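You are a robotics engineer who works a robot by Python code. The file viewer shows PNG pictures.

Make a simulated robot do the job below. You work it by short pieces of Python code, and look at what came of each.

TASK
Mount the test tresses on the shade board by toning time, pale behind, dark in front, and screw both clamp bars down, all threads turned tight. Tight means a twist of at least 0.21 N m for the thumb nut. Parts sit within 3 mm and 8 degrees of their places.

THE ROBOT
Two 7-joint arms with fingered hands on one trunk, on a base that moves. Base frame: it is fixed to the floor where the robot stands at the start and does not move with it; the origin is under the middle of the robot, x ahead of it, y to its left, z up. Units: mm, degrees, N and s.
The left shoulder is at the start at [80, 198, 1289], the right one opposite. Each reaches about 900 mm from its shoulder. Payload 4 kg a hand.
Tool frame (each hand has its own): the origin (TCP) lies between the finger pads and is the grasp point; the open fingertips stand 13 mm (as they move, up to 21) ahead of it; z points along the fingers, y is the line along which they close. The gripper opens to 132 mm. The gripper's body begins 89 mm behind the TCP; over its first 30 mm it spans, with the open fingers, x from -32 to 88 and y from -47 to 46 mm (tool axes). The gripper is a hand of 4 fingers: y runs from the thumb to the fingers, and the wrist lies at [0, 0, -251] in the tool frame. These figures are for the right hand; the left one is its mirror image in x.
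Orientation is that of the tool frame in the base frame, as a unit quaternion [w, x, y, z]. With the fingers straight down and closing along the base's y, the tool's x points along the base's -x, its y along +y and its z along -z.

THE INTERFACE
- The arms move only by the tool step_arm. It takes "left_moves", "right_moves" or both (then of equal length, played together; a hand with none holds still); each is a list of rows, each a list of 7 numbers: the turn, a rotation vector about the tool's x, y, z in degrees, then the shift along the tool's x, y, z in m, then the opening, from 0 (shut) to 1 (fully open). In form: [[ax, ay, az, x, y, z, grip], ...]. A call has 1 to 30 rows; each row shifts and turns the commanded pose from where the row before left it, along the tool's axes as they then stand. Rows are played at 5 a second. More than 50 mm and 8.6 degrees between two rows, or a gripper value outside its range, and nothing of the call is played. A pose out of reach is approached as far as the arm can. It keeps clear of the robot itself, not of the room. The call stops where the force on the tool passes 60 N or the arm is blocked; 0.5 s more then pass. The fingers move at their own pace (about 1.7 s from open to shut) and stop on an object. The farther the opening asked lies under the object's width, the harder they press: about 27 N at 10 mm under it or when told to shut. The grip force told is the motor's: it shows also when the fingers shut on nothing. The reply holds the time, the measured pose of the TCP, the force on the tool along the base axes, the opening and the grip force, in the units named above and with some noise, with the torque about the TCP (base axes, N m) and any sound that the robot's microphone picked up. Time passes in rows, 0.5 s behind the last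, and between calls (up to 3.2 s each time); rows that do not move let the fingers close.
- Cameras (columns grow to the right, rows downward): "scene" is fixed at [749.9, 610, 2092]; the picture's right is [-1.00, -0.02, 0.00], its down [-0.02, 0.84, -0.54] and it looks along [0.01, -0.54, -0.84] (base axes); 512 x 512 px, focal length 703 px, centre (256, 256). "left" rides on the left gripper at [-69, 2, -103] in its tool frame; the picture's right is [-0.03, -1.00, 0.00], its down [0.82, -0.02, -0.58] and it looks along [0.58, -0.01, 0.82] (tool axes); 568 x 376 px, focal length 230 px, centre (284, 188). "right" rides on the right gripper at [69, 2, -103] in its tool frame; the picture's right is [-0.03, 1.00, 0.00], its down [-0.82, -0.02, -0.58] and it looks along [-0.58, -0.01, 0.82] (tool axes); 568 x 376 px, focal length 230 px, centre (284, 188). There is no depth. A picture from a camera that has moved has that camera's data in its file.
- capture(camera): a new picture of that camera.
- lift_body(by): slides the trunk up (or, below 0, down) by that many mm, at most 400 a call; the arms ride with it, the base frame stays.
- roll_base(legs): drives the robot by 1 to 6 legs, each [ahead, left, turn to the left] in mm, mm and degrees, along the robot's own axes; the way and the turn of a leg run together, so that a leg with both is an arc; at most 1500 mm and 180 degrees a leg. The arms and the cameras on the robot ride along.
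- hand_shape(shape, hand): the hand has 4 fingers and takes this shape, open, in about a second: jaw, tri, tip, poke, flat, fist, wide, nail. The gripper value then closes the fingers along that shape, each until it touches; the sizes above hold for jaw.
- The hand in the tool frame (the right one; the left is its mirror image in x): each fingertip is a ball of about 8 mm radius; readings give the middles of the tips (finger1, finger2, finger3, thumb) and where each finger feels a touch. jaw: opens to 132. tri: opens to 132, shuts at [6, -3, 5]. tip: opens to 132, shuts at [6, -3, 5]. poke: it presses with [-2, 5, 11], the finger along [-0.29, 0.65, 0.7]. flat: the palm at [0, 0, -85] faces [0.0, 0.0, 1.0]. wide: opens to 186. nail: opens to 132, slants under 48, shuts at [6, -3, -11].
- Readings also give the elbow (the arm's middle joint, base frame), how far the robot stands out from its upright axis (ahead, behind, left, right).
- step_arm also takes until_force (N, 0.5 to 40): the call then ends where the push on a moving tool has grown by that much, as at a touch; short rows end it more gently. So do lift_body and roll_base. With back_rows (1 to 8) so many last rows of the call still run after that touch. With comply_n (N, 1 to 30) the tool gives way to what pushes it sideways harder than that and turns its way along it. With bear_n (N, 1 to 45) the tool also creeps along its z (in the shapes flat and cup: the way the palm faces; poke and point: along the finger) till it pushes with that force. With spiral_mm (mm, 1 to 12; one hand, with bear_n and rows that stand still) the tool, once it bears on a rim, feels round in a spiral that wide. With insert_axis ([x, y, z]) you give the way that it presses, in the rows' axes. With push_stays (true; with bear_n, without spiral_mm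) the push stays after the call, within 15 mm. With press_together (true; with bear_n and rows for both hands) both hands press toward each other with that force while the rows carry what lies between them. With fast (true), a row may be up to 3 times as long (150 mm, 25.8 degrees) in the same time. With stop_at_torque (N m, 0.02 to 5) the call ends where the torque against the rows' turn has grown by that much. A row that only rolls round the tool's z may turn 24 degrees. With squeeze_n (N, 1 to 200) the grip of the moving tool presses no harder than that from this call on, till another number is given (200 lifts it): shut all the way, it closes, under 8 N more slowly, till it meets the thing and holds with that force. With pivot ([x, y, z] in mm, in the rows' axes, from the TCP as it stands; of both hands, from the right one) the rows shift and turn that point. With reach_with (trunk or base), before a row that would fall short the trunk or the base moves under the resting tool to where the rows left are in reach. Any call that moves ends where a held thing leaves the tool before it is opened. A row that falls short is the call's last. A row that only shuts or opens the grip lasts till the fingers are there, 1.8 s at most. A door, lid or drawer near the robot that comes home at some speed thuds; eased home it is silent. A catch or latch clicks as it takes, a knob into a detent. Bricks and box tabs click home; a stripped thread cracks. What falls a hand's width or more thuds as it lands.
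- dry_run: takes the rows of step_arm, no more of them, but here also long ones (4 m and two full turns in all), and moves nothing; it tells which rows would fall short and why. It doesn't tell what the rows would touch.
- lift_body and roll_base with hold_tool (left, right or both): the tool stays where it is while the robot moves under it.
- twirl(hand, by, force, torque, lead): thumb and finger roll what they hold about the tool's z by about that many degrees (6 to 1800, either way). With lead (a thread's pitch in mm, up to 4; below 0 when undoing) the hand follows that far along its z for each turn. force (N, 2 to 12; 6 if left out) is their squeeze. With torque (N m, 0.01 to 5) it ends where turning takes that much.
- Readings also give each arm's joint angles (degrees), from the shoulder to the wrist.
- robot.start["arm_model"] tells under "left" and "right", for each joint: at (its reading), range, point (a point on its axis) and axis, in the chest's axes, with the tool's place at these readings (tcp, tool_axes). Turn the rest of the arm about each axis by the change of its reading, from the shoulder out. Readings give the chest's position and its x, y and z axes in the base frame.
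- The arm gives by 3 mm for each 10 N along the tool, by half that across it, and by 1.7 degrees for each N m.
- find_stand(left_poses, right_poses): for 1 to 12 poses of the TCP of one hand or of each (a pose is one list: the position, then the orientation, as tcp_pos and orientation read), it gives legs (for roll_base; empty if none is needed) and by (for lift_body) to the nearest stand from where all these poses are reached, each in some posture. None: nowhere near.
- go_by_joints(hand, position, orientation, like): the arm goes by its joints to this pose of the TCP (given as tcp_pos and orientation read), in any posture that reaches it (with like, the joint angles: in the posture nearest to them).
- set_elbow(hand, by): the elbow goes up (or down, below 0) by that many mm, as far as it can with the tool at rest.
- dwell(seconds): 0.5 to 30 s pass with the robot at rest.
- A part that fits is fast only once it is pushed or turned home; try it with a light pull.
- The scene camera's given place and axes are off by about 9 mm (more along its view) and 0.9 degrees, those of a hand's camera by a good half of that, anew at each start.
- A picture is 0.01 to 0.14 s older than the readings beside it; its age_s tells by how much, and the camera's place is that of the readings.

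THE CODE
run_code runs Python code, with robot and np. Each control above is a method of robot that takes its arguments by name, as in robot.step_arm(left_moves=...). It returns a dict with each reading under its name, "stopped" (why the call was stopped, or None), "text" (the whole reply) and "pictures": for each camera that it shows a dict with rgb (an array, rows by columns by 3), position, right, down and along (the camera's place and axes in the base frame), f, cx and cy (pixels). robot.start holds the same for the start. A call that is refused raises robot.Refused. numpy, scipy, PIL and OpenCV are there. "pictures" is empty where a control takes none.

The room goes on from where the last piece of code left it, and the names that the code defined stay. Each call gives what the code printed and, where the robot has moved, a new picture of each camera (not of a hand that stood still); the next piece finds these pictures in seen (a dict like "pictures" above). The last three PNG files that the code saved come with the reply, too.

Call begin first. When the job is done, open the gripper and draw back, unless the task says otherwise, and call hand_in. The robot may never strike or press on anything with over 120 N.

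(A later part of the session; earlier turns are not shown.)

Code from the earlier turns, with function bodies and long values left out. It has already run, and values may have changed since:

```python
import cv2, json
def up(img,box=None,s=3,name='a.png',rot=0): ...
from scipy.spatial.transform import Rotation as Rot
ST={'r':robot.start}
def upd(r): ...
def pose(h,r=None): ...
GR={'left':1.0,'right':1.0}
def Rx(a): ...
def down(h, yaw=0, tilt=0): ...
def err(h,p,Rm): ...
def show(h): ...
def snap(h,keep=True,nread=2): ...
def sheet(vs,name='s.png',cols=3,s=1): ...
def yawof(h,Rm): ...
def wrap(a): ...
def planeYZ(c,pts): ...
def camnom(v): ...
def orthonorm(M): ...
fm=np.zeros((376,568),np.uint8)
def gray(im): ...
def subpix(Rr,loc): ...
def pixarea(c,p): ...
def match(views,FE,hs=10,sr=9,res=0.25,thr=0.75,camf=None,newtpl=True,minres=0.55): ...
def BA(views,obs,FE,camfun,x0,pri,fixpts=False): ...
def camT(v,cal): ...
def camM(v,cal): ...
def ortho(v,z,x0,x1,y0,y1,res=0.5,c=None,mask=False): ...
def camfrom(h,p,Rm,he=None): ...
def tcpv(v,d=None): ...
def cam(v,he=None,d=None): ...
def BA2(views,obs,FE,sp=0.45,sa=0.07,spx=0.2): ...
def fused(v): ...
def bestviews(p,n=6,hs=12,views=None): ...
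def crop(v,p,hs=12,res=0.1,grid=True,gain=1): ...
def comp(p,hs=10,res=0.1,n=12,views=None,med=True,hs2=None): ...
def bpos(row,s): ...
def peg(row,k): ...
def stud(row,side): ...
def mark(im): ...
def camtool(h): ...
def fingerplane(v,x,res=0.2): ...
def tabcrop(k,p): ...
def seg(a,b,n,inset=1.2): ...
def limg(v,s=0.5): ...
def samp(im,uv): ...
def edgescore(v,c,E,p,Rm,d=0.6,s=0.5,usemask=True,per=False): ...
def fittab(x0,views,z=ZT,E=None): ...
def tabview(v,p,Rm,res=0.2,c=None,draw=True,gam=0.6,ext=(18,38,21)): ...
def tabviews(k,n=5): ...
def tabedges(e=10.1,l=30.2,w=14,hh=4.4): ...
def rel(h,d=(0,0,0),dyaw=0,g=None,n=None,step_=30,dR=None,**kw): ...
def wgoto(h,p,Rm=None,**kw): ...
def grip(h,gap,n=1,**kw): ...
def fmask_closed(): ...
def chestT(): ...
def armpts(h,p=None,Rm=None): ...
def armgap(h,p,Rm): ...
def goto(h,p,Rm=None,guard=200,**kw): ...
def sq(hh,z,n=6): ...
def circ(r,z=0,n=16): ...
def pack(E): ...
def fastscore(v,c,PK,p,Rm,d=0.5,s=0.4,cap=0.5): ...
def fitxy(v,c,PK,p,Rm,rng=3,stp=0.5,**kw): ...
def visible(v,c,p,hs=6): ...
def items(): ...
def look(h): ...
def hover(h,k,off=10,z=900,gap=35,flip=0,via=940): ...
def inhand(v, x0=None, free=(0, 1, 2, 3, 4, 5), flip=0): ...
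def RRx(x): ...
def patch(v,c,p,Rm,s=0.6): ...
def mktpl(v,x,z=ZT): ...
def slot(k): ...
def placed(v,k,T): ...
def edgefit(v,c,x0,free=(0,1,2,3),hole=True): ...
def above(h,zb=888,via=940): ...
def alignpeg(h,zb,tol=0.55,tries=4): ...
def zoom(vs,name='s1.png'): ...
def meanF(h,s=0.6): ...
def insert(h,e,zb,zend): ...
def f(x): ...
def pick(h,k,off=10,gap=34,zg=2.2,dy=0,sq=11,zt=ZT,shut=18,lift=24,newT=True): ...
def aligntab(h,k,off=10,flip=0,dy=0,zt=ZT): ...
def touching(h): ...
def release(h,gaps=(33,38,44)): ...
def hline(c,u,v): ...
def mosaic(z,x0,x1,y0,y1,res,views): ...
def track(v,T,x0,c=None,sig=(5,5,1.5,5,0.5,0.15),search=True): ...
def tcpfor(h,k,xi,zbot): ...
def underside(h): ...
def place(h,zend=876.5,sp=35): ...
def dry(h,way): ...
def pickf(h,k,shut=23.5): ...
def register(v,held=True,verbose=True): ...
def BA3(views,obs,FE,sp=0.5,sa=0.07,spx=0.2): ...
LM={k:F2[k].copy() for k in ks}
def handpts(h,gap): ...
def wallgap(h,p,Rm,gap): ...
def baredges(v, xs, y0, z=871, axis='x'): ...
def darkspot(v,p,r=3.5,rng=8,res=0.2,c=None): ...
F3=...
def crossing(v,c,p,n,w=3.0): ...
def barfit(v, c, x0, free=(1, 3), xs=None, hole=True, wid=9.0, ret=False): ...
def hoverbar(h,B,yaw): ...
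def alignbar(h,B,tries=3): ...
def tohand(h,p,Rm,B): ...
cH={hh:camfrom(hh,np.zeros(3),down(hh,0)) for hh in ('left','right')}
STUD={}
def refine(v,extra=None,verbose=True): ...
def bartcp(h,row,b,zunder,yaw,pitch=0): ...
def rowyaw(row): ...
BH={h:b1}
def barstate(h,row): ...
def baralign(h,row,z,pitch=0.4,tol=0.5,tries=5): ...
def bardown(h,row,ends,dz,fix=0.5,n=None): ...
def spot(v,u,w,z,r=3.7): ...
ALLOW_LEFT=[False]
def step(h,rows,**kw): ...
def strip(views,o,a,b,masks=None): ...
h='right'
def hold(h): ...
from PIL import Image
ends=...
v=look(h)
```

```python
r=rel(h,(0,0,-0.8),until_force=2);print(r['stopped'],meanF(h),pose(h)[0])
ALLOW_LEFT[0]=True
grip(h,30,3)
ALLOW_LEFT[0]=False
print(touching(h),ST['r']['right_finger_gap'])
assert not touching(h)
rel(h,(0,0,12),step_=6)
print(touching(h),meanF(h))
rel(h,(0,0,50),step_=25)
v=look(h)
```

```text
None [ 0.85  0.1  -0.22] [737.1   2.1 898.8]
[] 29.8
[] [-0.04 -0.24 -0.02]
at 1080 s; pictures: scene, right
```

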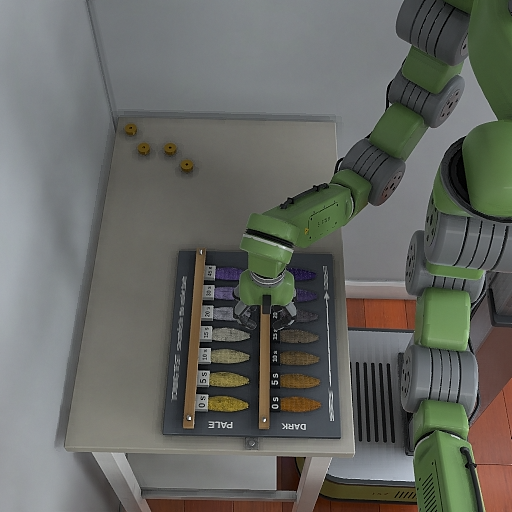

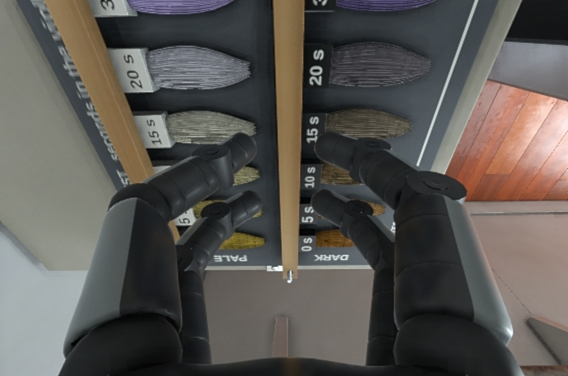

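```python
wgoto(h,[800,-200,985],down(h,45),step_=40)
wgoto(h,[900,-400,960],down(h,0),step_=40)
print(F3)
vs=[]
for shp in ['tip','nail']:
    r=robot.hand_shape(shape=shp,hand=h);upd(r);GR[h]=1.0
    for g in [48,38,28,15,0]:
        grip(h,g,2,squeeze_n=8)
        print(shp,g,ST['r']['right_finger_gap'],ST['r']['right_fingertips'],ST['r'].get('right_touch'))
        if g in (38,15,0): vs.append(look(h))
Image.fromarray(np.vstack([np.hstack([w['rgb'] for w in vs[:3]]),np.hstack([w['rgb'] for w in vs[3:]])])).save('z1.png')
```

```text
{'hf': array([ 993.20261842, -492.06973444,  871.58484504]), 'hn': array([ 642.85237879, -447.40370119,  871.        ]), 'A': array([ 925.05114761, -417.87392216,  874.41558596]), 'B': array([ 967.46355246, -465.83576161,  874.9695024 ]), 'C': array([1028.9576088 , -463.75493985,  874.39659885]), 'D': array([1066.19376274, -521.54742721,  874.51960292])}
tip 48 48.1 [[18.1, 32.5, 5.4], [-18.4, 30.9, 5.5], [-17.5, -32.2, 5.0], [18.6, -32.4, 4.7]] None
tip 38 36.1 [[18.3, 26.9, 4.9], [-18.6, 27.5, 6.2], [-18.4, -26.3, 5.0], [17.7, -26.9, 5.6]] None
tip 28 27.7 [[18.3, 22.4, 5.3], [-18.3, 22.0, 4.6], [-17.9, -22.6, 5.4], [17.4, -22.2, 4.6]] None
tip 15 14.0 [[18.1, 14.4, 5.8], [-18.2, 14.1, 4.3], [-17.8, -14.7, 5.6], [17.8, -14.8, 5.5]] None
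tip 0 0.1 [[18.0, 6.3, 4.7], [-17.4, 6.4, 4.5], [-18.2, -4.9, 5.3], [18.3, -4.1, 5.5]] None
nail 48 48.3 [[18.2, 31.6, -10.8], [-18.3, 32.1, -12.0], [-17.5, -31.6, -10.8], [17.7, -31.8, -10.1]] None
nail 38 36.9 [[18.5, 26.5, -9.5], [-18.2, 27.5, -10.4], [-17.5, -26.6, -10.7], [17.7, -25.6, -10.3]] None
nail 28 27.2 [[18.0, 21.4, -10.7], [-18.6, 22.4, -10.0], [-18.0, -21.7, -10.2], [17.7, -21.7, -11.3]] None
nail 15 14.4 [[17.4, 14.9, -10.8], [-18.4, 15.2, -10.9], [-17.9, -14.5, -10.3], [18.1, -15.9, -10.8]] None
nail 0 0.0 [[17.6, 5.3, -10.8], [-17.7, 6.1, -11.2], [-17.8, -6.0, -10.9], [18.2, -5.8, -10.3]] None
at 1102 s; pictures: scene, right, z1.png
```

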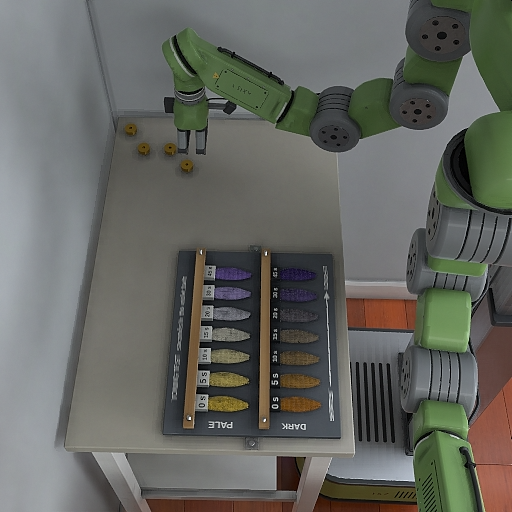

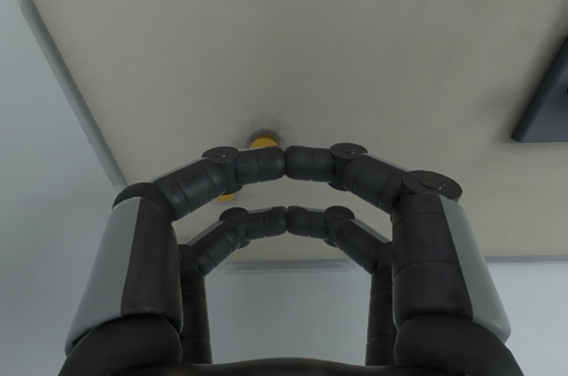

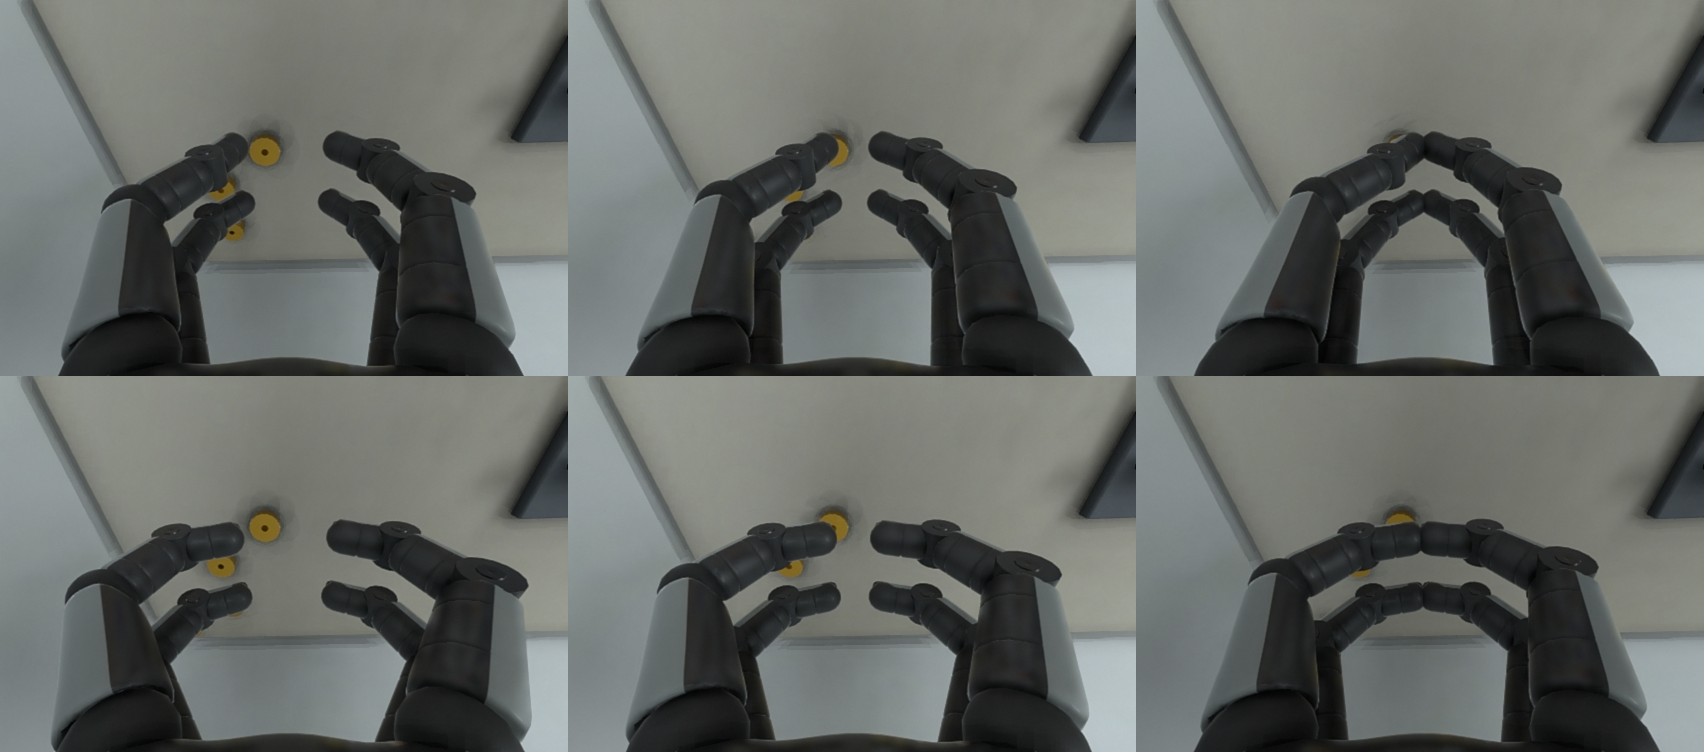

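```python
grip(h,30,2)
r=robot.hand_shape(shape='tip',hand=h);upd(r);GR[h]=1.0
grip(h,26,3)
NZ=874.4
def nutspot(v,p,rng=6,c=None):
    r=darkspot(dict(v,fm=np.zeros_like(fm)),np.array([p[0],p[1],p[2]]),3.3,rng,c=c)
    return r
N=F3['A'].copy()
wgoto(h,[N[0],N[1],925],down(h,0),step_=25)
v=look(h);print(nutspot(v,N),tcpv(v)[0])
wgoto(h,[N[0],N[1],895],down(h,0),step_=15)
v=look(h);print(nutspot(v,N),tcpv(v)[0])
up(v['rgb'],(220,110,360,250),6,'z1.png')
```

```text
(array([ 926.09693142, -419.20339012,  874.41558596]), 0.44354137778282166) [ 924.27625569 -420.37068601  924.56582028]
(array([ 925.1209087 , -417.88817215,  874.41558596]), 0.6061108112335205) [ 922.81525531 -417.70217302  893.30750793]
at 1110 s; pictures: scene, right, z1.png
```

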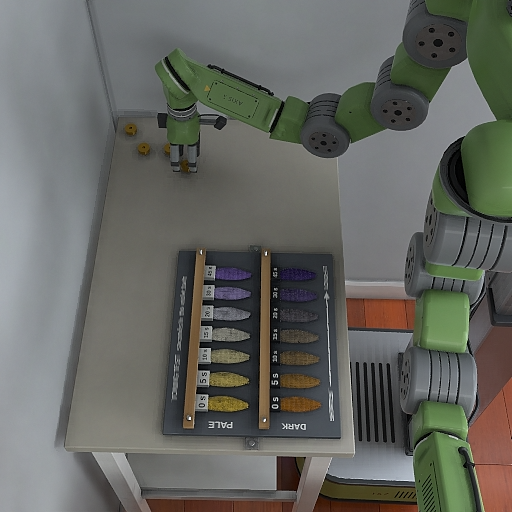

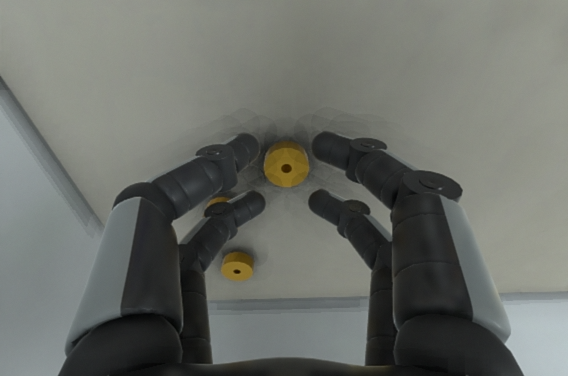

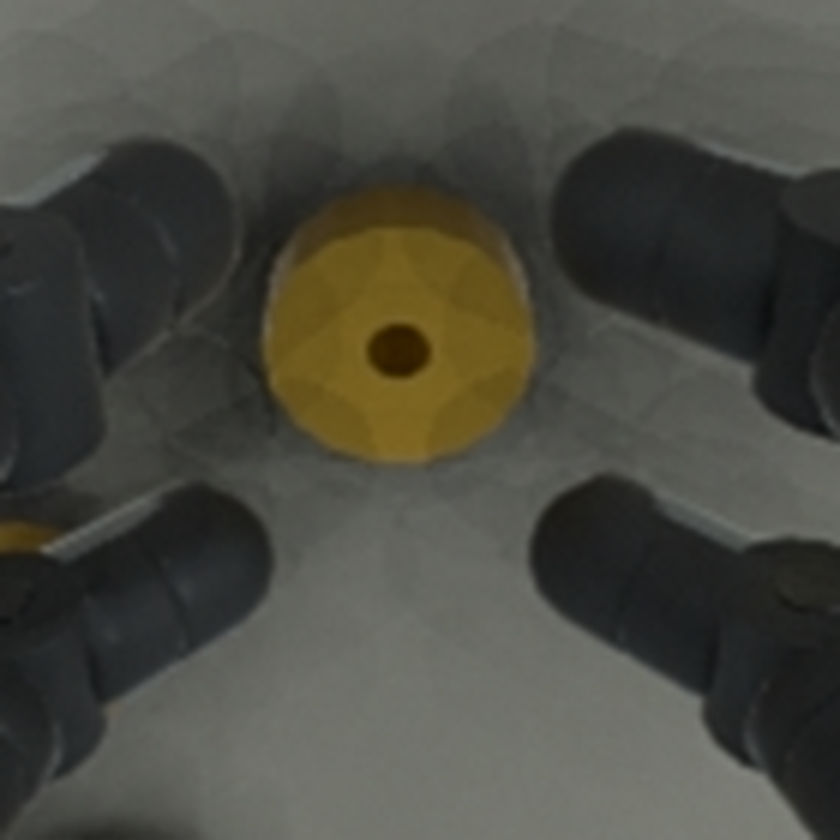

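```python
def centre_on(h,N,z,tries=3,tol=0.7,yaw=None):
    for i in range(tries):
        v=look(h);p,Rm=tcpv(v);s=nutspot(v,N)[0];d=np.r_[(s-p)[:2],z-p[2]]
        dR=None if yaw is None else down(h,yaw)@Rm.T
        print(' nut',s.round(1),'move',d.round(2))
        if abs(d[:2]).max()<tol and abs(d[2])<1: break
        rel(h,d*[.85,.85,1],dR=dR,step_=8)
    return s
def fing(h):
    r=ST['r'];print(' gap',r[h+'_finger_gap'],'F',r[h+'_gripper_force'],'tips',r[h+'_fingertips'],'touch',r.get(h+'_touch'),'z',r[h+'_tcp_pos'][2])
s=centre_on(h,N,890,yaw=0)
s=centre_on(h,N,880)
r=rel(h,(0,0,-8),step_=1.5,until_force=2);print(r['stopped'],pose(h)[0])
rel(h,(0,0,1.0))
v=look(h);print(nutspot(v,N)[0]-tcpv(v)[0])
grip(h,0,2,squeeze_n=5);grip(h,0,3);fing(h)
v=look(h);print(nutspot(v,N)[0]-tcpv(v)[0],meanF(h))
up(v['rgb'],(220,110,360,250),6,'z1.png')
```

```text
nut [ 925.  -417.8  874.4] move [ 2.43 -0.16 -3.41]
 nut [ 925.2 -418.5  874.4] move [-0.58  0.15  0.21]
 nut [ 925.2 -418.5  874.4] move [-0.69  0.19 -9.79]
 nut [ 926.3 -418.3  874.4] move [-0.32  0.08 -0.63]
STOPPED stopped in row 6 (right hand): the force on the tool changed by as much as was asked; the commanded pose now lies on the row's line, as far along as the tool got
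stopped in row 6 (right hand): the force on the tool changed by as much as was asked; the commanded pose now lies on the row's line, as far along as the tool got [ 929.3 -418.6  873.8]
[-0.75599227  0.0191738  -0.37301837]
 gap 0.0 F 5.4 tips [[18.3, 7.2, 5.0], [-18.2, 5.7, 4.8], [-17.8, -7.1, 4.7], [18.6, -5.7, 4.6]] touch [[14.6, 2.7, 5.9], [-14.9, 3.1, 4.8], [-13.1, -4.3, 4.5], [15.2, -3.0, 4.7]] z 874.9
[ 0.54844621 -0.98217013 -0.22682967] [ 0.23 -0.11 -0.08]
at 1120 s; pictures: scene, right, z1.png
```

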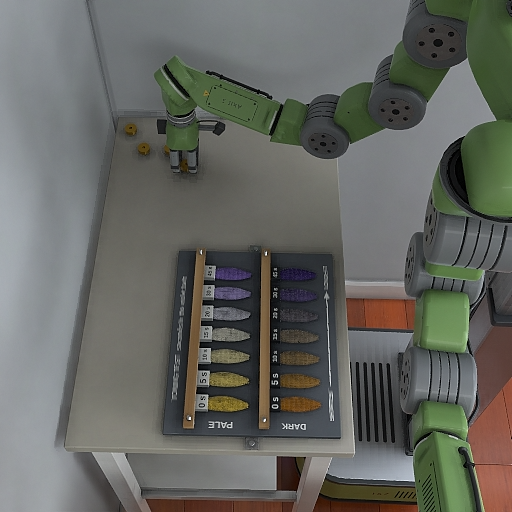

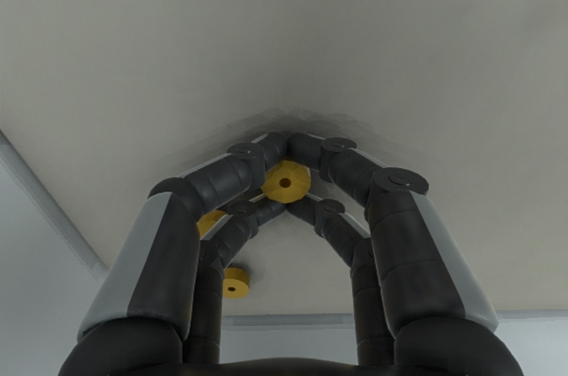

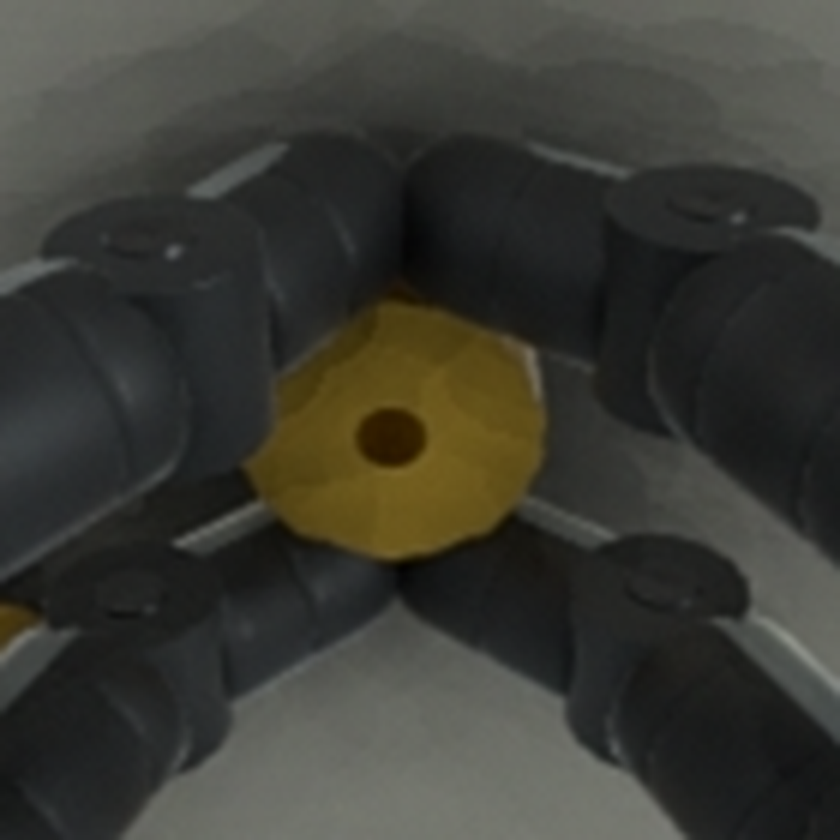

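```python
def nuthand(h,v,z=-0.5):
    # hole centre in the hand (down(h,0) frame at the TCP), and top-circle fit
    r=darkspot(dict(v,fm=np.zeros_like(fm)),np.array([0,0,z]),3.3,7,c=cH[h])
    return None if r is None else r[0]
print(nuthand(h,v))
grip(h,0,2,squeeze_n=10);grip(h,0,2);fing(h)
rel(h,(0,0,6),step_=3)
v=look(h);print(nuthand(h,v));fing(h)
upd(robot.dwell(seconds=3));print(ST['r']['right_mean force'])
v=look(h);print(nuthand(h,v));fing(h)
up(v['rgb'],(220,110,360,250),6,'z1.png')
```

```text
[ 0.72549133 -0.98866863 -0.5       ]
 gap 0.0 F 10.4 tips [[17.4, 5.6, 4.9], [-17.9, 5.0, 4.3], [-17.8, -6.1, 4.9], [19.2, -4.9, 3.6]] touch [[16.2, 2.7, 4.9], None, [-15.6, -1.4, 2.7], None] z 874.9
[ 0.8358696  -0.50884743 -0.5       ]
 gap 0.0 F 10.1 tips [[17.4, 5.6, 4.9], [-17.9, 5.0, 4.3], [-17.8, -6.1, 4.9], [19.2, -4.9, 3.6]] touch [[16.0, 2.5, 5.6], None, [-14.9, -2.0, 4.3], None] z 880.6
[-0.01, 0.05, -0.44]
[ 0.82723026 -0.51848431 -0.5       ]
 gap 0.0 F 10.1 tips [[17.4, 5.6, 4.9], [-17.9, 5.0, 4.3], [-17.8, -6.1, 4.9], [19.2, -4.9, 3.6]] touch [[16.1, 2.0, 4.9], None, [-16.0, -2.4, 3.9], None] z 880.6
at 1126 s; pictures: scene, right, z1.png
```

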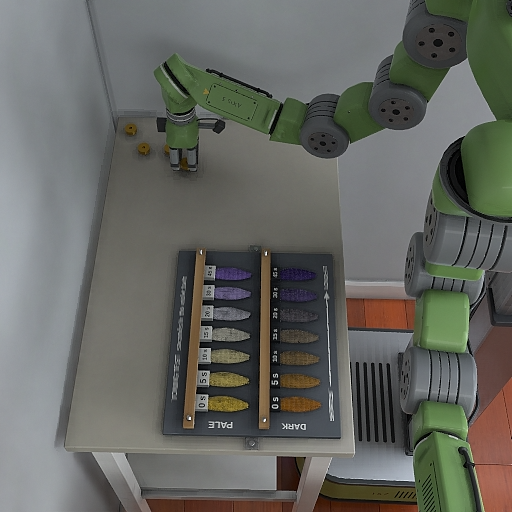

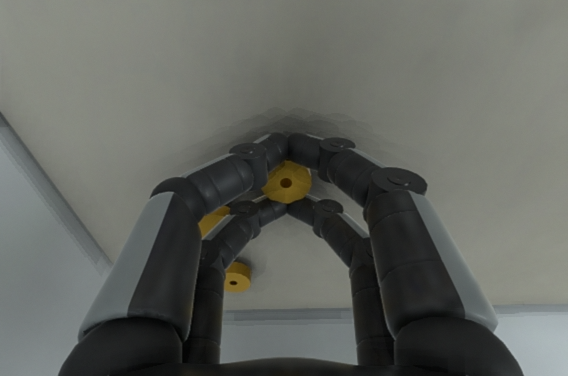

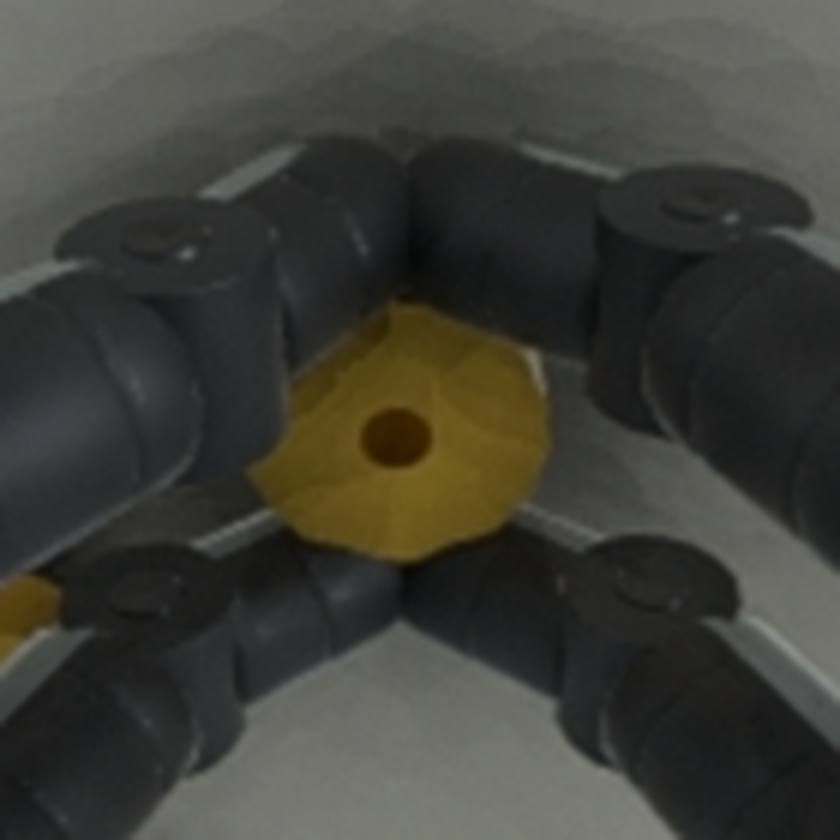

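```python
r=rel(h,(0,0,-5.6),step_=2,until_force=2);print(r['stopped'],pose(h)[0])
ALLOW_LEFT[0]=True
grip(h,20,3,squeeze_n=6);fing(h)
v0=look(h);print(nuthand(h,v0))
grip(h,0,2,squeeze_n=6);grip(h,0,2);fing(h)
ALLOW_LEFT[0]=False
p0,R0=pose(h)
try:
    r=robot.twirl(hand=h,by=45,force=6);upd(r);print(r['text'])
except Exception as e: print('ERR',e)
p1,R1=pose(h);print(p1-p0,np.degrees(Rot.from_matrix(R1@R0.T).as_rotvec()))
v=look(h);print(nuthand(h,v))
Image.fromarray(np.hstack([cv2.resize(w['rgb'][110:250,220:360],None,fx=5,fy=5,interpolation=cv2.INTER_CUBIC) for w in (v0,v)])).save('z1.png')
```

```text
None [ 928.  -418.7  874.7]
 gap 16.6 F 2.3 tips [[18.6, 11.1, 2.7], [-17.8, 11.6, 3.5], [-17.6, -11.0, 2.9], [19.5, -14.2, 3.4]] touch [None, None, [-12.4, -8.5, 3.6], [13.8, -12.0, 3.5]] z 874.8
None
 gap 7.9 F 4.0 tips [[17.6, 7.1, 2.6], [-18.1, 7.3, 2.8], [-18.4, -6.4, 2.3], [19.5, -9.8, 3.8]] touch [[13.0, 5.0, 2.9], None, [-13.3, -4.8, 2.8], [13.0, -7.8, 4.2]] z 874.8
clock: 1136.6
left_tcp_pos: [519.2, 490.3, 1025.1]
left_orientation: [-0.001, 0.708, 0.707, 0.001]
left_wrist_force: [0.1, 0.6, -1.6]
left_mean force: [-0.05, -0.1, 0.16]
left_ft_torque: [-0.01, -0.02, -0.03]
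left_finger_gap: 39.4
left_gripper_force: 0.0
left_shape: tip
left_fingertips: [[-18.4, 27.9, 4.5], [17.9, 28.1, 5.1], [18.6, -28.1, 4.3], [-18.1, -27.9, 5.1]]
left_joint angles: [84.8, -12.6, 74.8, 56.1, 105.5, 164.2, 20.7]
left_elbow: [491.9, 207.5, 1166.1]
right_tcp_pos: [927.7, -420.2, 875.2]
right_orientation: [0.002, 0.381, 0.925, -0.003]
right_wrist_force: [-0.7, 0.2, 0.3]
right_mean force: [0.09, 0.45, 0.77]
right_ft_torque: [-0.04, -0.01, 0.0]
right_finger_gap: 16.4
right_gripper_force: 0.2
right_shape: tip
right_fingertips: [[18.3, 16.1, 4.8], [-17.9, 14.2, 4.2], [-17.7, -17.2, 5.6], [17.9, -16.7, 5.0]]
right_touch: [-, -, [-13.5, -15.0, 5.9], [11.9, -15.4, 5.0]]
right_joint angles: [12.6, 13.9, 14.9, 76.2, 130.9, 132.6, 73.4]
right_elbow: [627.7, -352.7, 1081.4]
trunk travel left (down, up): [-784.0, 56.0]
robot x, y, heading: [400.8, -122.6, 0.2]
stands out: [587.0, 275.0, 669.0, 358.0]
chest position: [401.4, -120.3, 1374.5]
chest axes: [[1.0, 0.0006, -0.0012], [-0.0006, 1.0, -0.0009], [0.0012, 0.0009, 1.0]]
stops so far: 2, the hardest at 64 N
fingers rolled: 45.0
strokes: 1
[-0.3 -1.4  0.4] [ -0.55029529  -0.4088714  -45.1158674 ]
[-2.63341541  7.29642706 -0.5       ]
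at 1137 s; pictures: scene, right, z1.png
```

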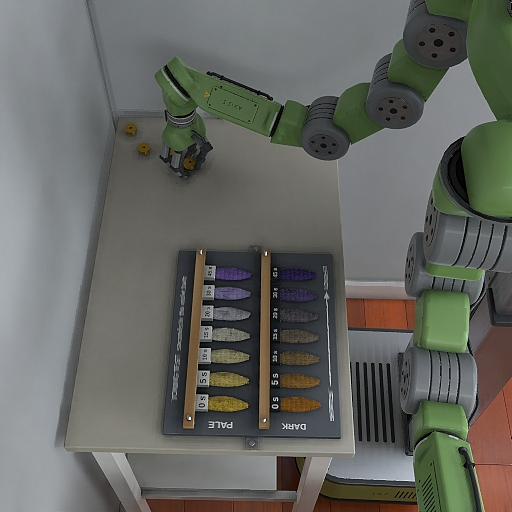

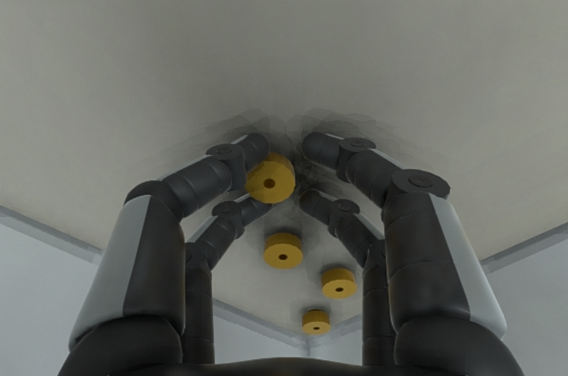

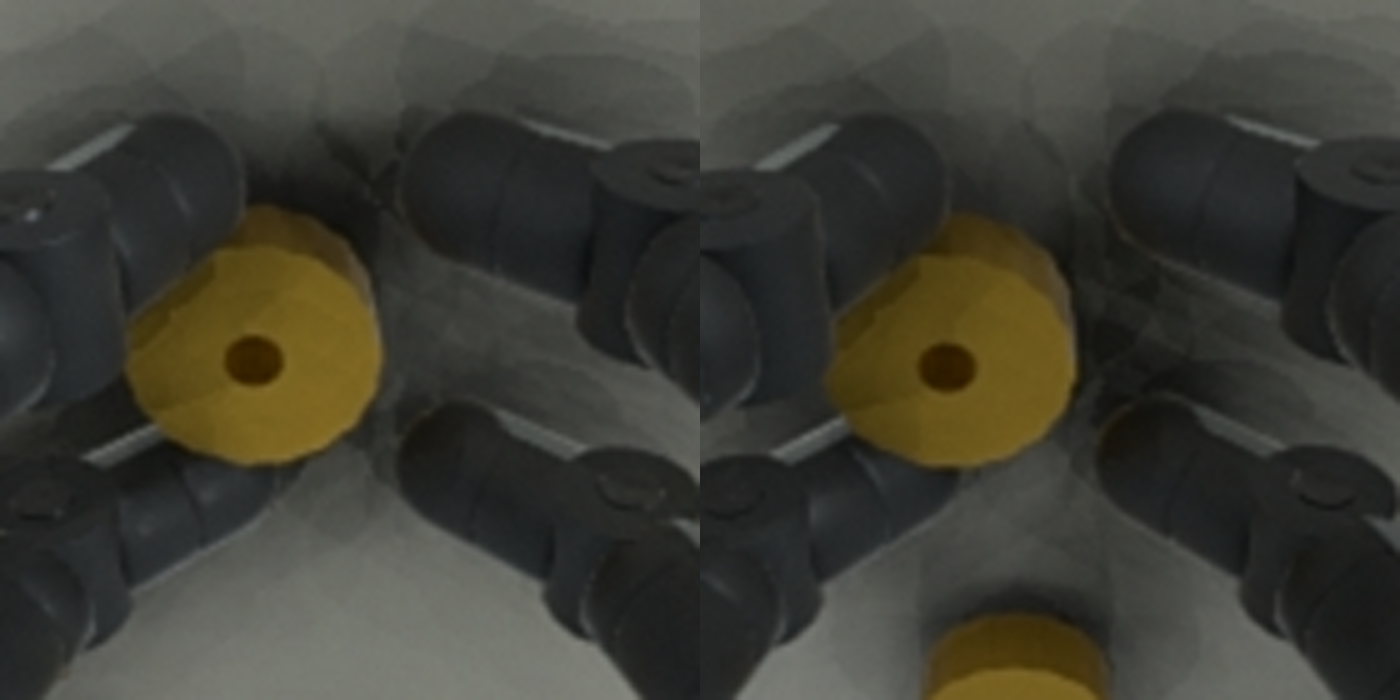

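```python
print(GR[h])
grip(h,0,2,squeeze_n=5);grip(h,0,3);fing(h)
v=look(h);print(nuthand(h,v),meanF(h))
import re
print([l for l in ST['r']['text'].split('\n') if 'allow' in l])
up(v['rgb'],(220,110,360,250),6,'z1.png')
```

```text
0.0
 gap 0.0 F 5.1 tips [[17.7, 5.6, 5.1], [-18.3, 6.7, 6.4], [-18.3, -7.0, 6.7], [19.4, -4.1, 5.0]] touch [[13.1, 4.1, 4.0], [-15.7, 2.4, 8.4], [-15.3, -2.5, 6.3], [13.9, -2.8, 4.9]] z 874.6
[ 0.76751118 -1.66498775 -0.5       ] [0.97 0.84 1.67]
[]
at 1140 s; pictures: scene, right, z1.png
```

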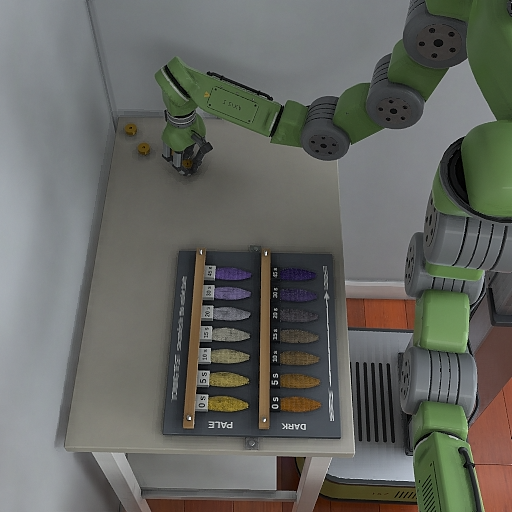

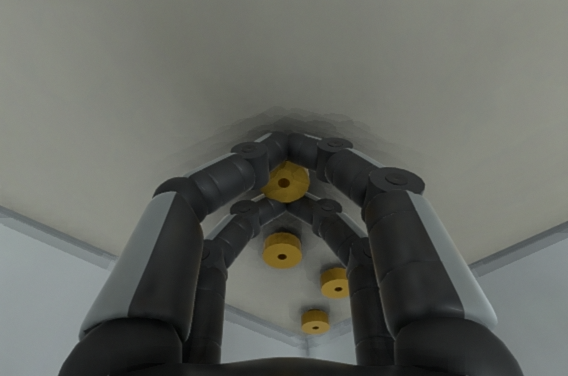

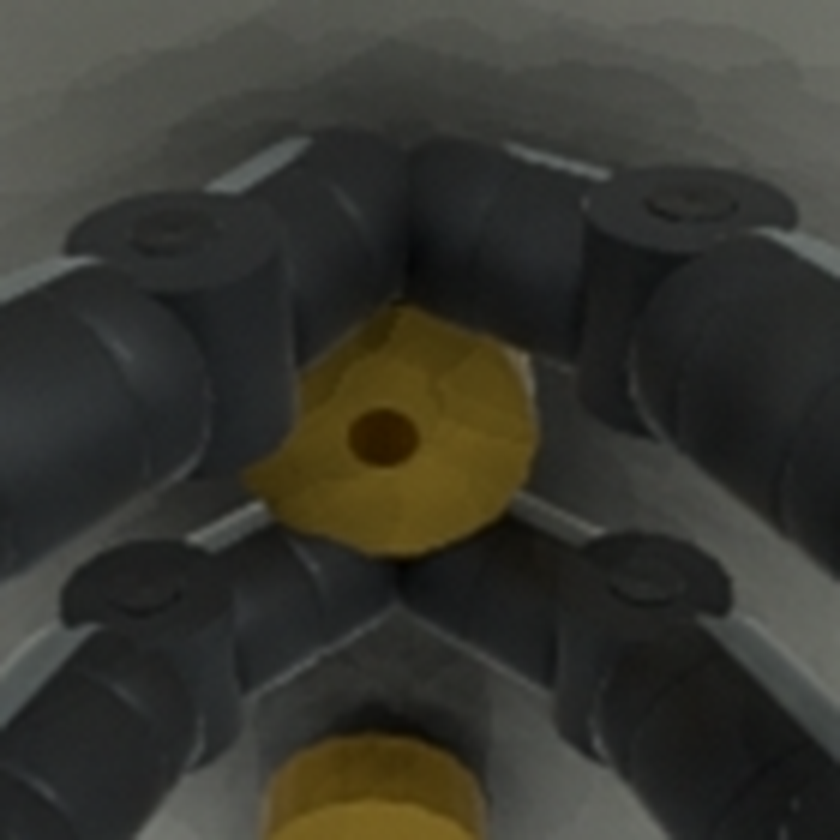

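```python
rel(h,(0,0,6),step_=3)
v=look(h);print(nuthand(h,v));fing(h)
rel(h,(-10,10,0),step_=7)
upd(robot.dwell(seconds=3));print(ST['r']['right_mean force'])
v=look(h);print(nuthand(h,v));fing(h)
print(ST['r']['right_joint angles'])
print(robot.start['arm_model']['right'])
up(v['rgb'],(220,110,360,250),6,'z1.png')
```

```text
[ 0.77299385 -1.7245533  -0.5       ]
 gap 0.0 F 5.2 tips [[17.7, 5.6, 5.1], [-18.3, 6.7, 6.4], [-18.3, -7.0, 6.7], [19.4, -4.1, 5.0]] touch [[12.6, 4.4, 4.9], [-14.8, 1.6, 5.8], [-14.7, -2.7, 6.7], [14.1, -2.7, 4.0]] z 881.0
[-0.03, -0.14, -0.45]
[ 0.74503498 -1.71269531 -0.5       ]
 gap 0.0 F 4.5 tips [[17.7, 5.6, 5.1], [-18.3, 6.7, 6.4], [-18.3, -7.0, 6.7], [19.4, -4.1, 5.0]] touch [[13.1, 3.2, 5.2], [-15.0, 2.5, 5.7], [-15.6, -3.4, 5.7], [14.2, -2.6, 5.0]] z 881.4
[11.7, 11.0, 17.0, 79.0, 128.5, 136.1, 71.9]
{'at': [16.93, -5.99, 85.69, 38.47, 105.8, 163.93, -1.14], 'range': [[-107.0, 107.0], [-66.0, 124.0], [-26.0, 95.0], [2.0, 147.0], [-164.0, 164.0], [-164.0, 164.0], [-172.0, 172.0]], 'point': [[76.9, -196.7, 100.5], [77.2, -196.8, 0.4], [60.8, -191.7, -166.6], [225.0, -241.7, -160.8], [323.6, -271.8, -146.3], [498.3, -325.0, -47.9], [498.6, -325.0, -117.9]], 'axis': [[0.0022, -0.0006, -1.0], [-0.2912, -0.9567, -0.0001], [-0.2912, -0.9567, -0.0001], [-0.2912, -0.9567, -0.0001], [0.8423, -0.2565, 0.474], [0.8678, -0.0178, -0.4966], [0.0041, -0.0005, -1.0]], 'slides': [False, False, False, False, False, False, False], 'tcp': [499.4, -325.1, -299.3], 'tool_axes': [[-1.0, 0.0002, -0.0041], [0.0002, 1.0, -0.0005], [0.0041, -0.0005, -1.0]]}
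at 1146 s; pictures: scene, right, z1.png
```

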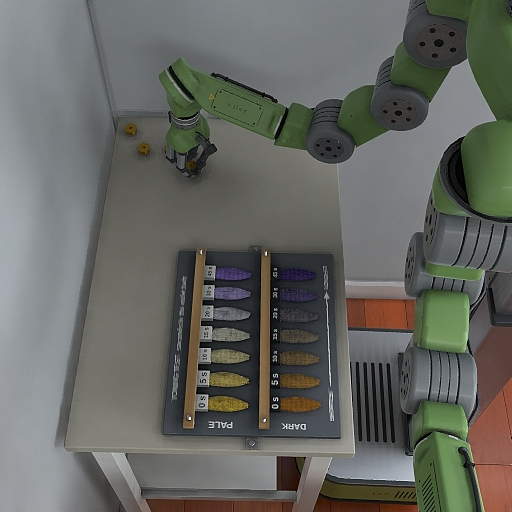

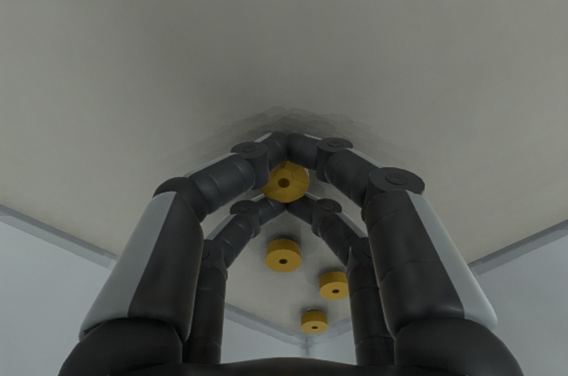

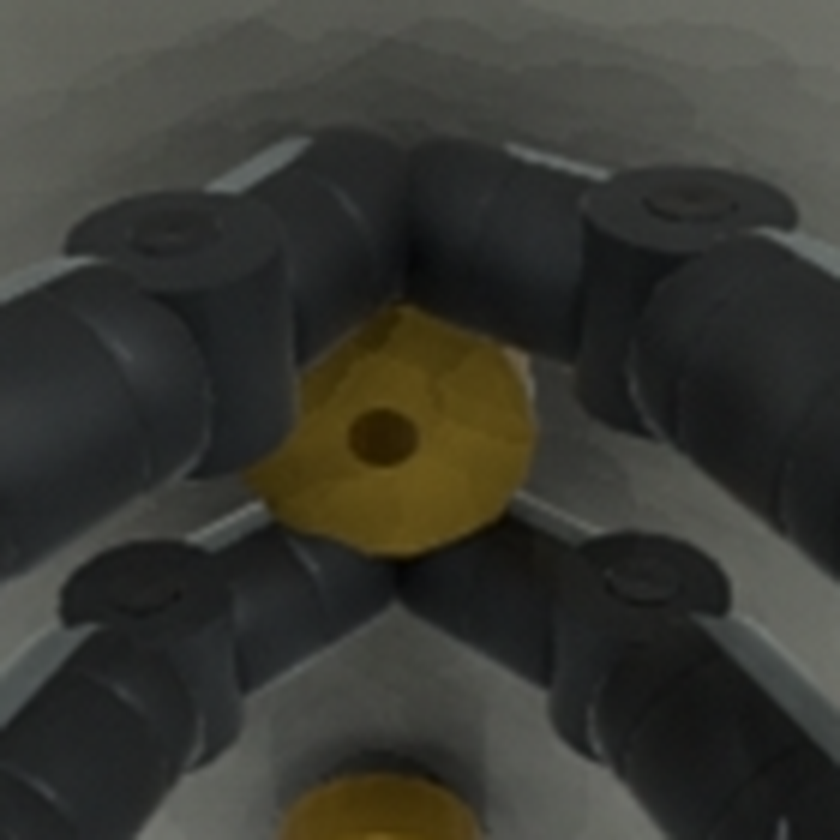

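```python
NH=nuthand(h,v)
rel(h,(0,0,25),step_=8)
wgoto(h,[860,-340,910],down(h,20),step_=20)
wgoto(h,[770,-280,935],down(h,90),step_=20)
v=look(h);print(nuthand(h,v));fing(h)
S=STUD['d',-1];print(S,list(LM.keys()))
wgoto(h,[S[0],S[1]-30,932],down(h,90),step_=15)
v1=look(h);refine(v1);print(tcpv(v1)[0],nuthand(h,v1))
up(v1['rgb'],(180,80,400,260),5,'z1.png')
```

```text
[ 0.79349976 -1.82003517 -0.5       ]
 gap 0.0 F 5.0 tips [[17.7, 5.6, 5.1], [-18.3, 6.7, 6.4], [-18.3, -7.0, 6.7], [20.8, -4.5, 4.7]] touch [[13.5, 3.2, 4.6], None, [-15.2, -3.1, 6.6], [14.0, -1.8, 4.6]] z 934.8
[ 739.60641347 -173.33789444] ['d0', 'd10', 'd15', 'd20', 'd30', 'd45', 'd5', 'p0', 'p10', 'p15', 'p20', 'p30', 'p45', 'p5', 't0', 't1', 't2', 't3', 't4', 't5', 't6', 't7', 't8', 'w1']
  refine [-0.53 -0.3  -0.13 -0.01  0.    0.02] ['d20', 'd30'] res 0.04
[ 738.66722121 -201.78218884  932.05902353] [ 0.80769138 -1.88383503 -0.5       ]
at 1155 s; pictures: scene, right, z1.png
```

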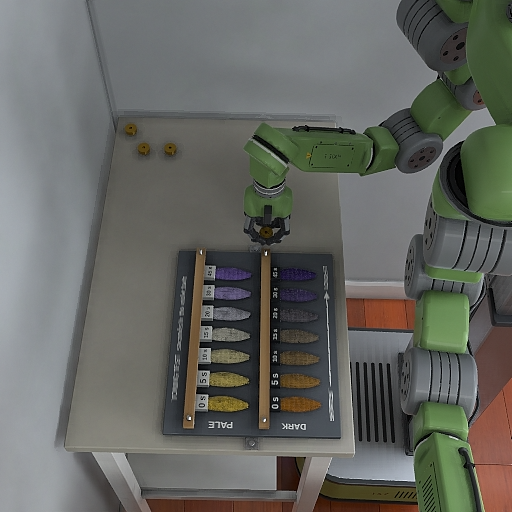

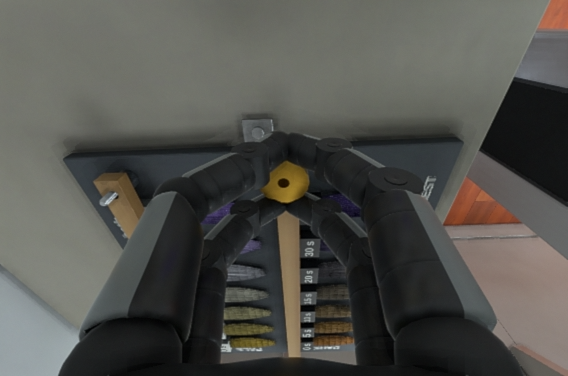

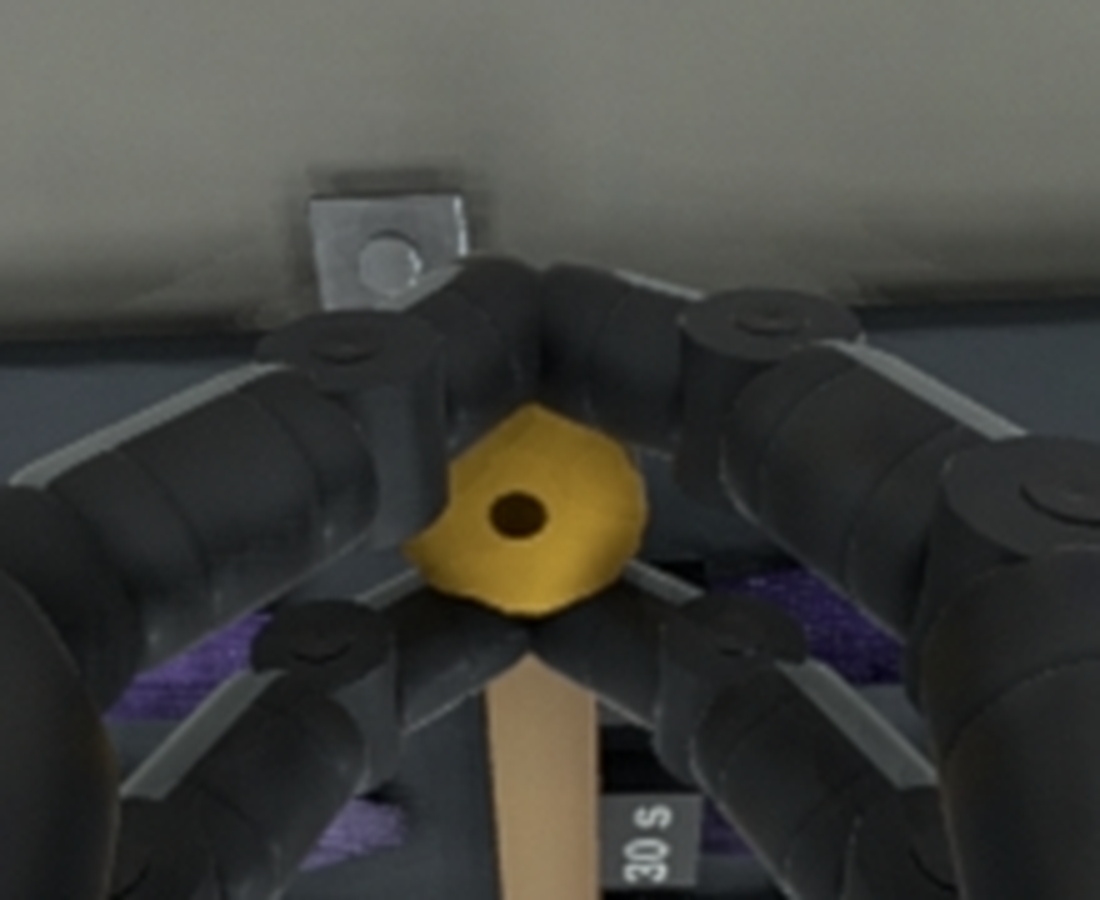

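```python
def nutstate(h,S,ref=True):
    v=look(h)
    if ref: refine(v,verbose=False)
    n=nuthand(h,v);p,Rm=tcpv(v);A=Rm@down(h,0).T
    w=p+A@(n+[0,0,-14]);e=np.r_[w[:2]-S[:2],w[2]]
    r=ST['r'];print('  nut in hand',n.round(2),'err',e.round(2),'d',v.get('d',np.zeros(6))[:3].round(2),'F',r[h+'_wrist_force'],'T',r[h+'_ft_torque'],'touch',[int(t is not None) for t in (r.get(h+'_touch') or [])],'q7',r[h+'_joint angles'][6])
    return v,p,Rm,n,e
def nutalign(h,S,zb,yaw,tol=0.45,tries=5):
    for i in range(tries):
        v,p,Rm,n,e=nutstate(h,S);d=np.r_[-e[:2],zb-e[2]];dR=down(h,yaw)@Rm.T;rv=Rot.from_matrix(dR).as_rotvec()
        if abs(d[:2]).max()<tol and abs(d[2])<1: break
        g=0.95 if np.linalg.norm(d[:2])>3 else 0.7
        rel(h,d*[g,g,0.95],dR=Rot.from_rotvec(rv*0.8).as_matrix() if np.degrees(np.linalg.norm(rv[:2]))>0.4 else None,step_=8)
    return v,p,Rm,n,e
v,p,Rm,n,e=nutalign(h,S,912,90)
for i in range(6):
    r=rel(h,(-e[0]*0.5,-e[1]*0.5,-1.5),until_force=2)
    v,p,Rm,n,e=nutstate(h,S);F=meanF(h);print(F,r['stopped'] and r['stopped'][:40])
    if r['stopped'] or F[2]>0.7: break
fing(h)
up(v['rgb'],(180,80,400,260),5,'z1.png')
```

```text
nut in hand [ 0.81 -1.88 -0.5 ] err [  0.87 -27.72 917.57] d [-0.44 -0.27 -0.12] F [0.2, 0.8, -0.3] T [0.0, 0.03, 0.01] touch [1, 0, 1, 1] q7 -40.3
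  nut in hand [ 0.81 -1.89 -0.5 ] err [ -0.95  -1.99 912.7 ] d [-1.06 -0.08  0.13] F [-0.6, -0.6, -1.3] T [0.02, 0.01, 0.03] touch [1, 0, 1, 1] q7 -35.4
  nut in hand [ 0.81 -1.89 -0.5 ] err [  0.03  -0.95 912.2 ] d [-0.91  0.17  0.11] F [-0.8, 0.5, 0.1] T [-0.02, -0.02, 0.01] touch [1, 0, 1, 1] q7 -35.2
  nut in hand [ 0.81 -1.89 -0.5 ] err [  0.03  -0.95 912.2 ] d [-0.91  0.17  0.11] F [-0.3, -0.4, -1.4] T [-0.01, 0.02, 0.03] touch [1, 0, 1, 1] q7 -35.2
  nut in hand [ 0.81 -1.89 -0.5 ] err [  0.5    0.52 911.43] d [-2.19  0.12  0.22] F [-0.3, -0.5, -1.5] T [0.02, -0.02, -0.04] touch [1, 0, 1, 1] q7 -35.0
  nut in hand [ 0.81 -1.89 -0.5 ] err [  0.25  -0.21 910.56] d [-1.02 -0.26 -0.1 ] F [-0.2, 0.3, -0.8] T [0.03, -0.03, -0.02] touch [1, 0, 1, 1] q7 -34.7
[-0.14  0.04 -0.49] None
  nut in hand [ 0.81 -1.89 -0.5 ] err [ -0.16   0.28 908.73] d [-0.21 -0.31 -0.09] F [-0.5, 0.1, -0.7] T [0.0, -0.03, 0.0] touch [1, 0, 1, 1] q7 -34.4
[ 0.14 -0.05 -0.49] None
  nut in hand [ 0.86 -1.87 -0.5 ] err [  0.55  -0.05 907.66] d [-0.85  0.47  0.48] F [-0.5, 0.1, 0.2] T [-0.01, -0.03, 0.02] touch [1, 0, 1, 1] q7 -34.2
[ 0.35  0.14 -0.01] None
STOPPED stopped in row 1 (right hand): the force on the tool changed by as much as was asked; the commanded pose now lies on the row's line, as far along as the tool got
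  nut in hand [ 1.03 -1.88 -0.5 ] err [  0.12   0.14 907.24] d [-0.4   0.49  0.4 ] F [-0.1, 0.2, 1.5] T [0.01, -0.01, 0.01] touch [1, 0, 1, 1] q7 -34.1
[ 0.19 -0.01  1.68] stopped in row 1 (right hand): the force
 gap 0.0 F 5.1 tips [[17.8, 4.3, 4.7], [-17.3, 5.1, 6.7], [-18.3, -7.0, 6.7], [20.8, -4.5, 4.7]] touch [[13.3, 2.4, 5.3], None, [-14.7, -3.0, 6.2], [14.4, -1.7, 5.2]] z 921.4
at 1167 s; pictures: scene, right, z1.png
```

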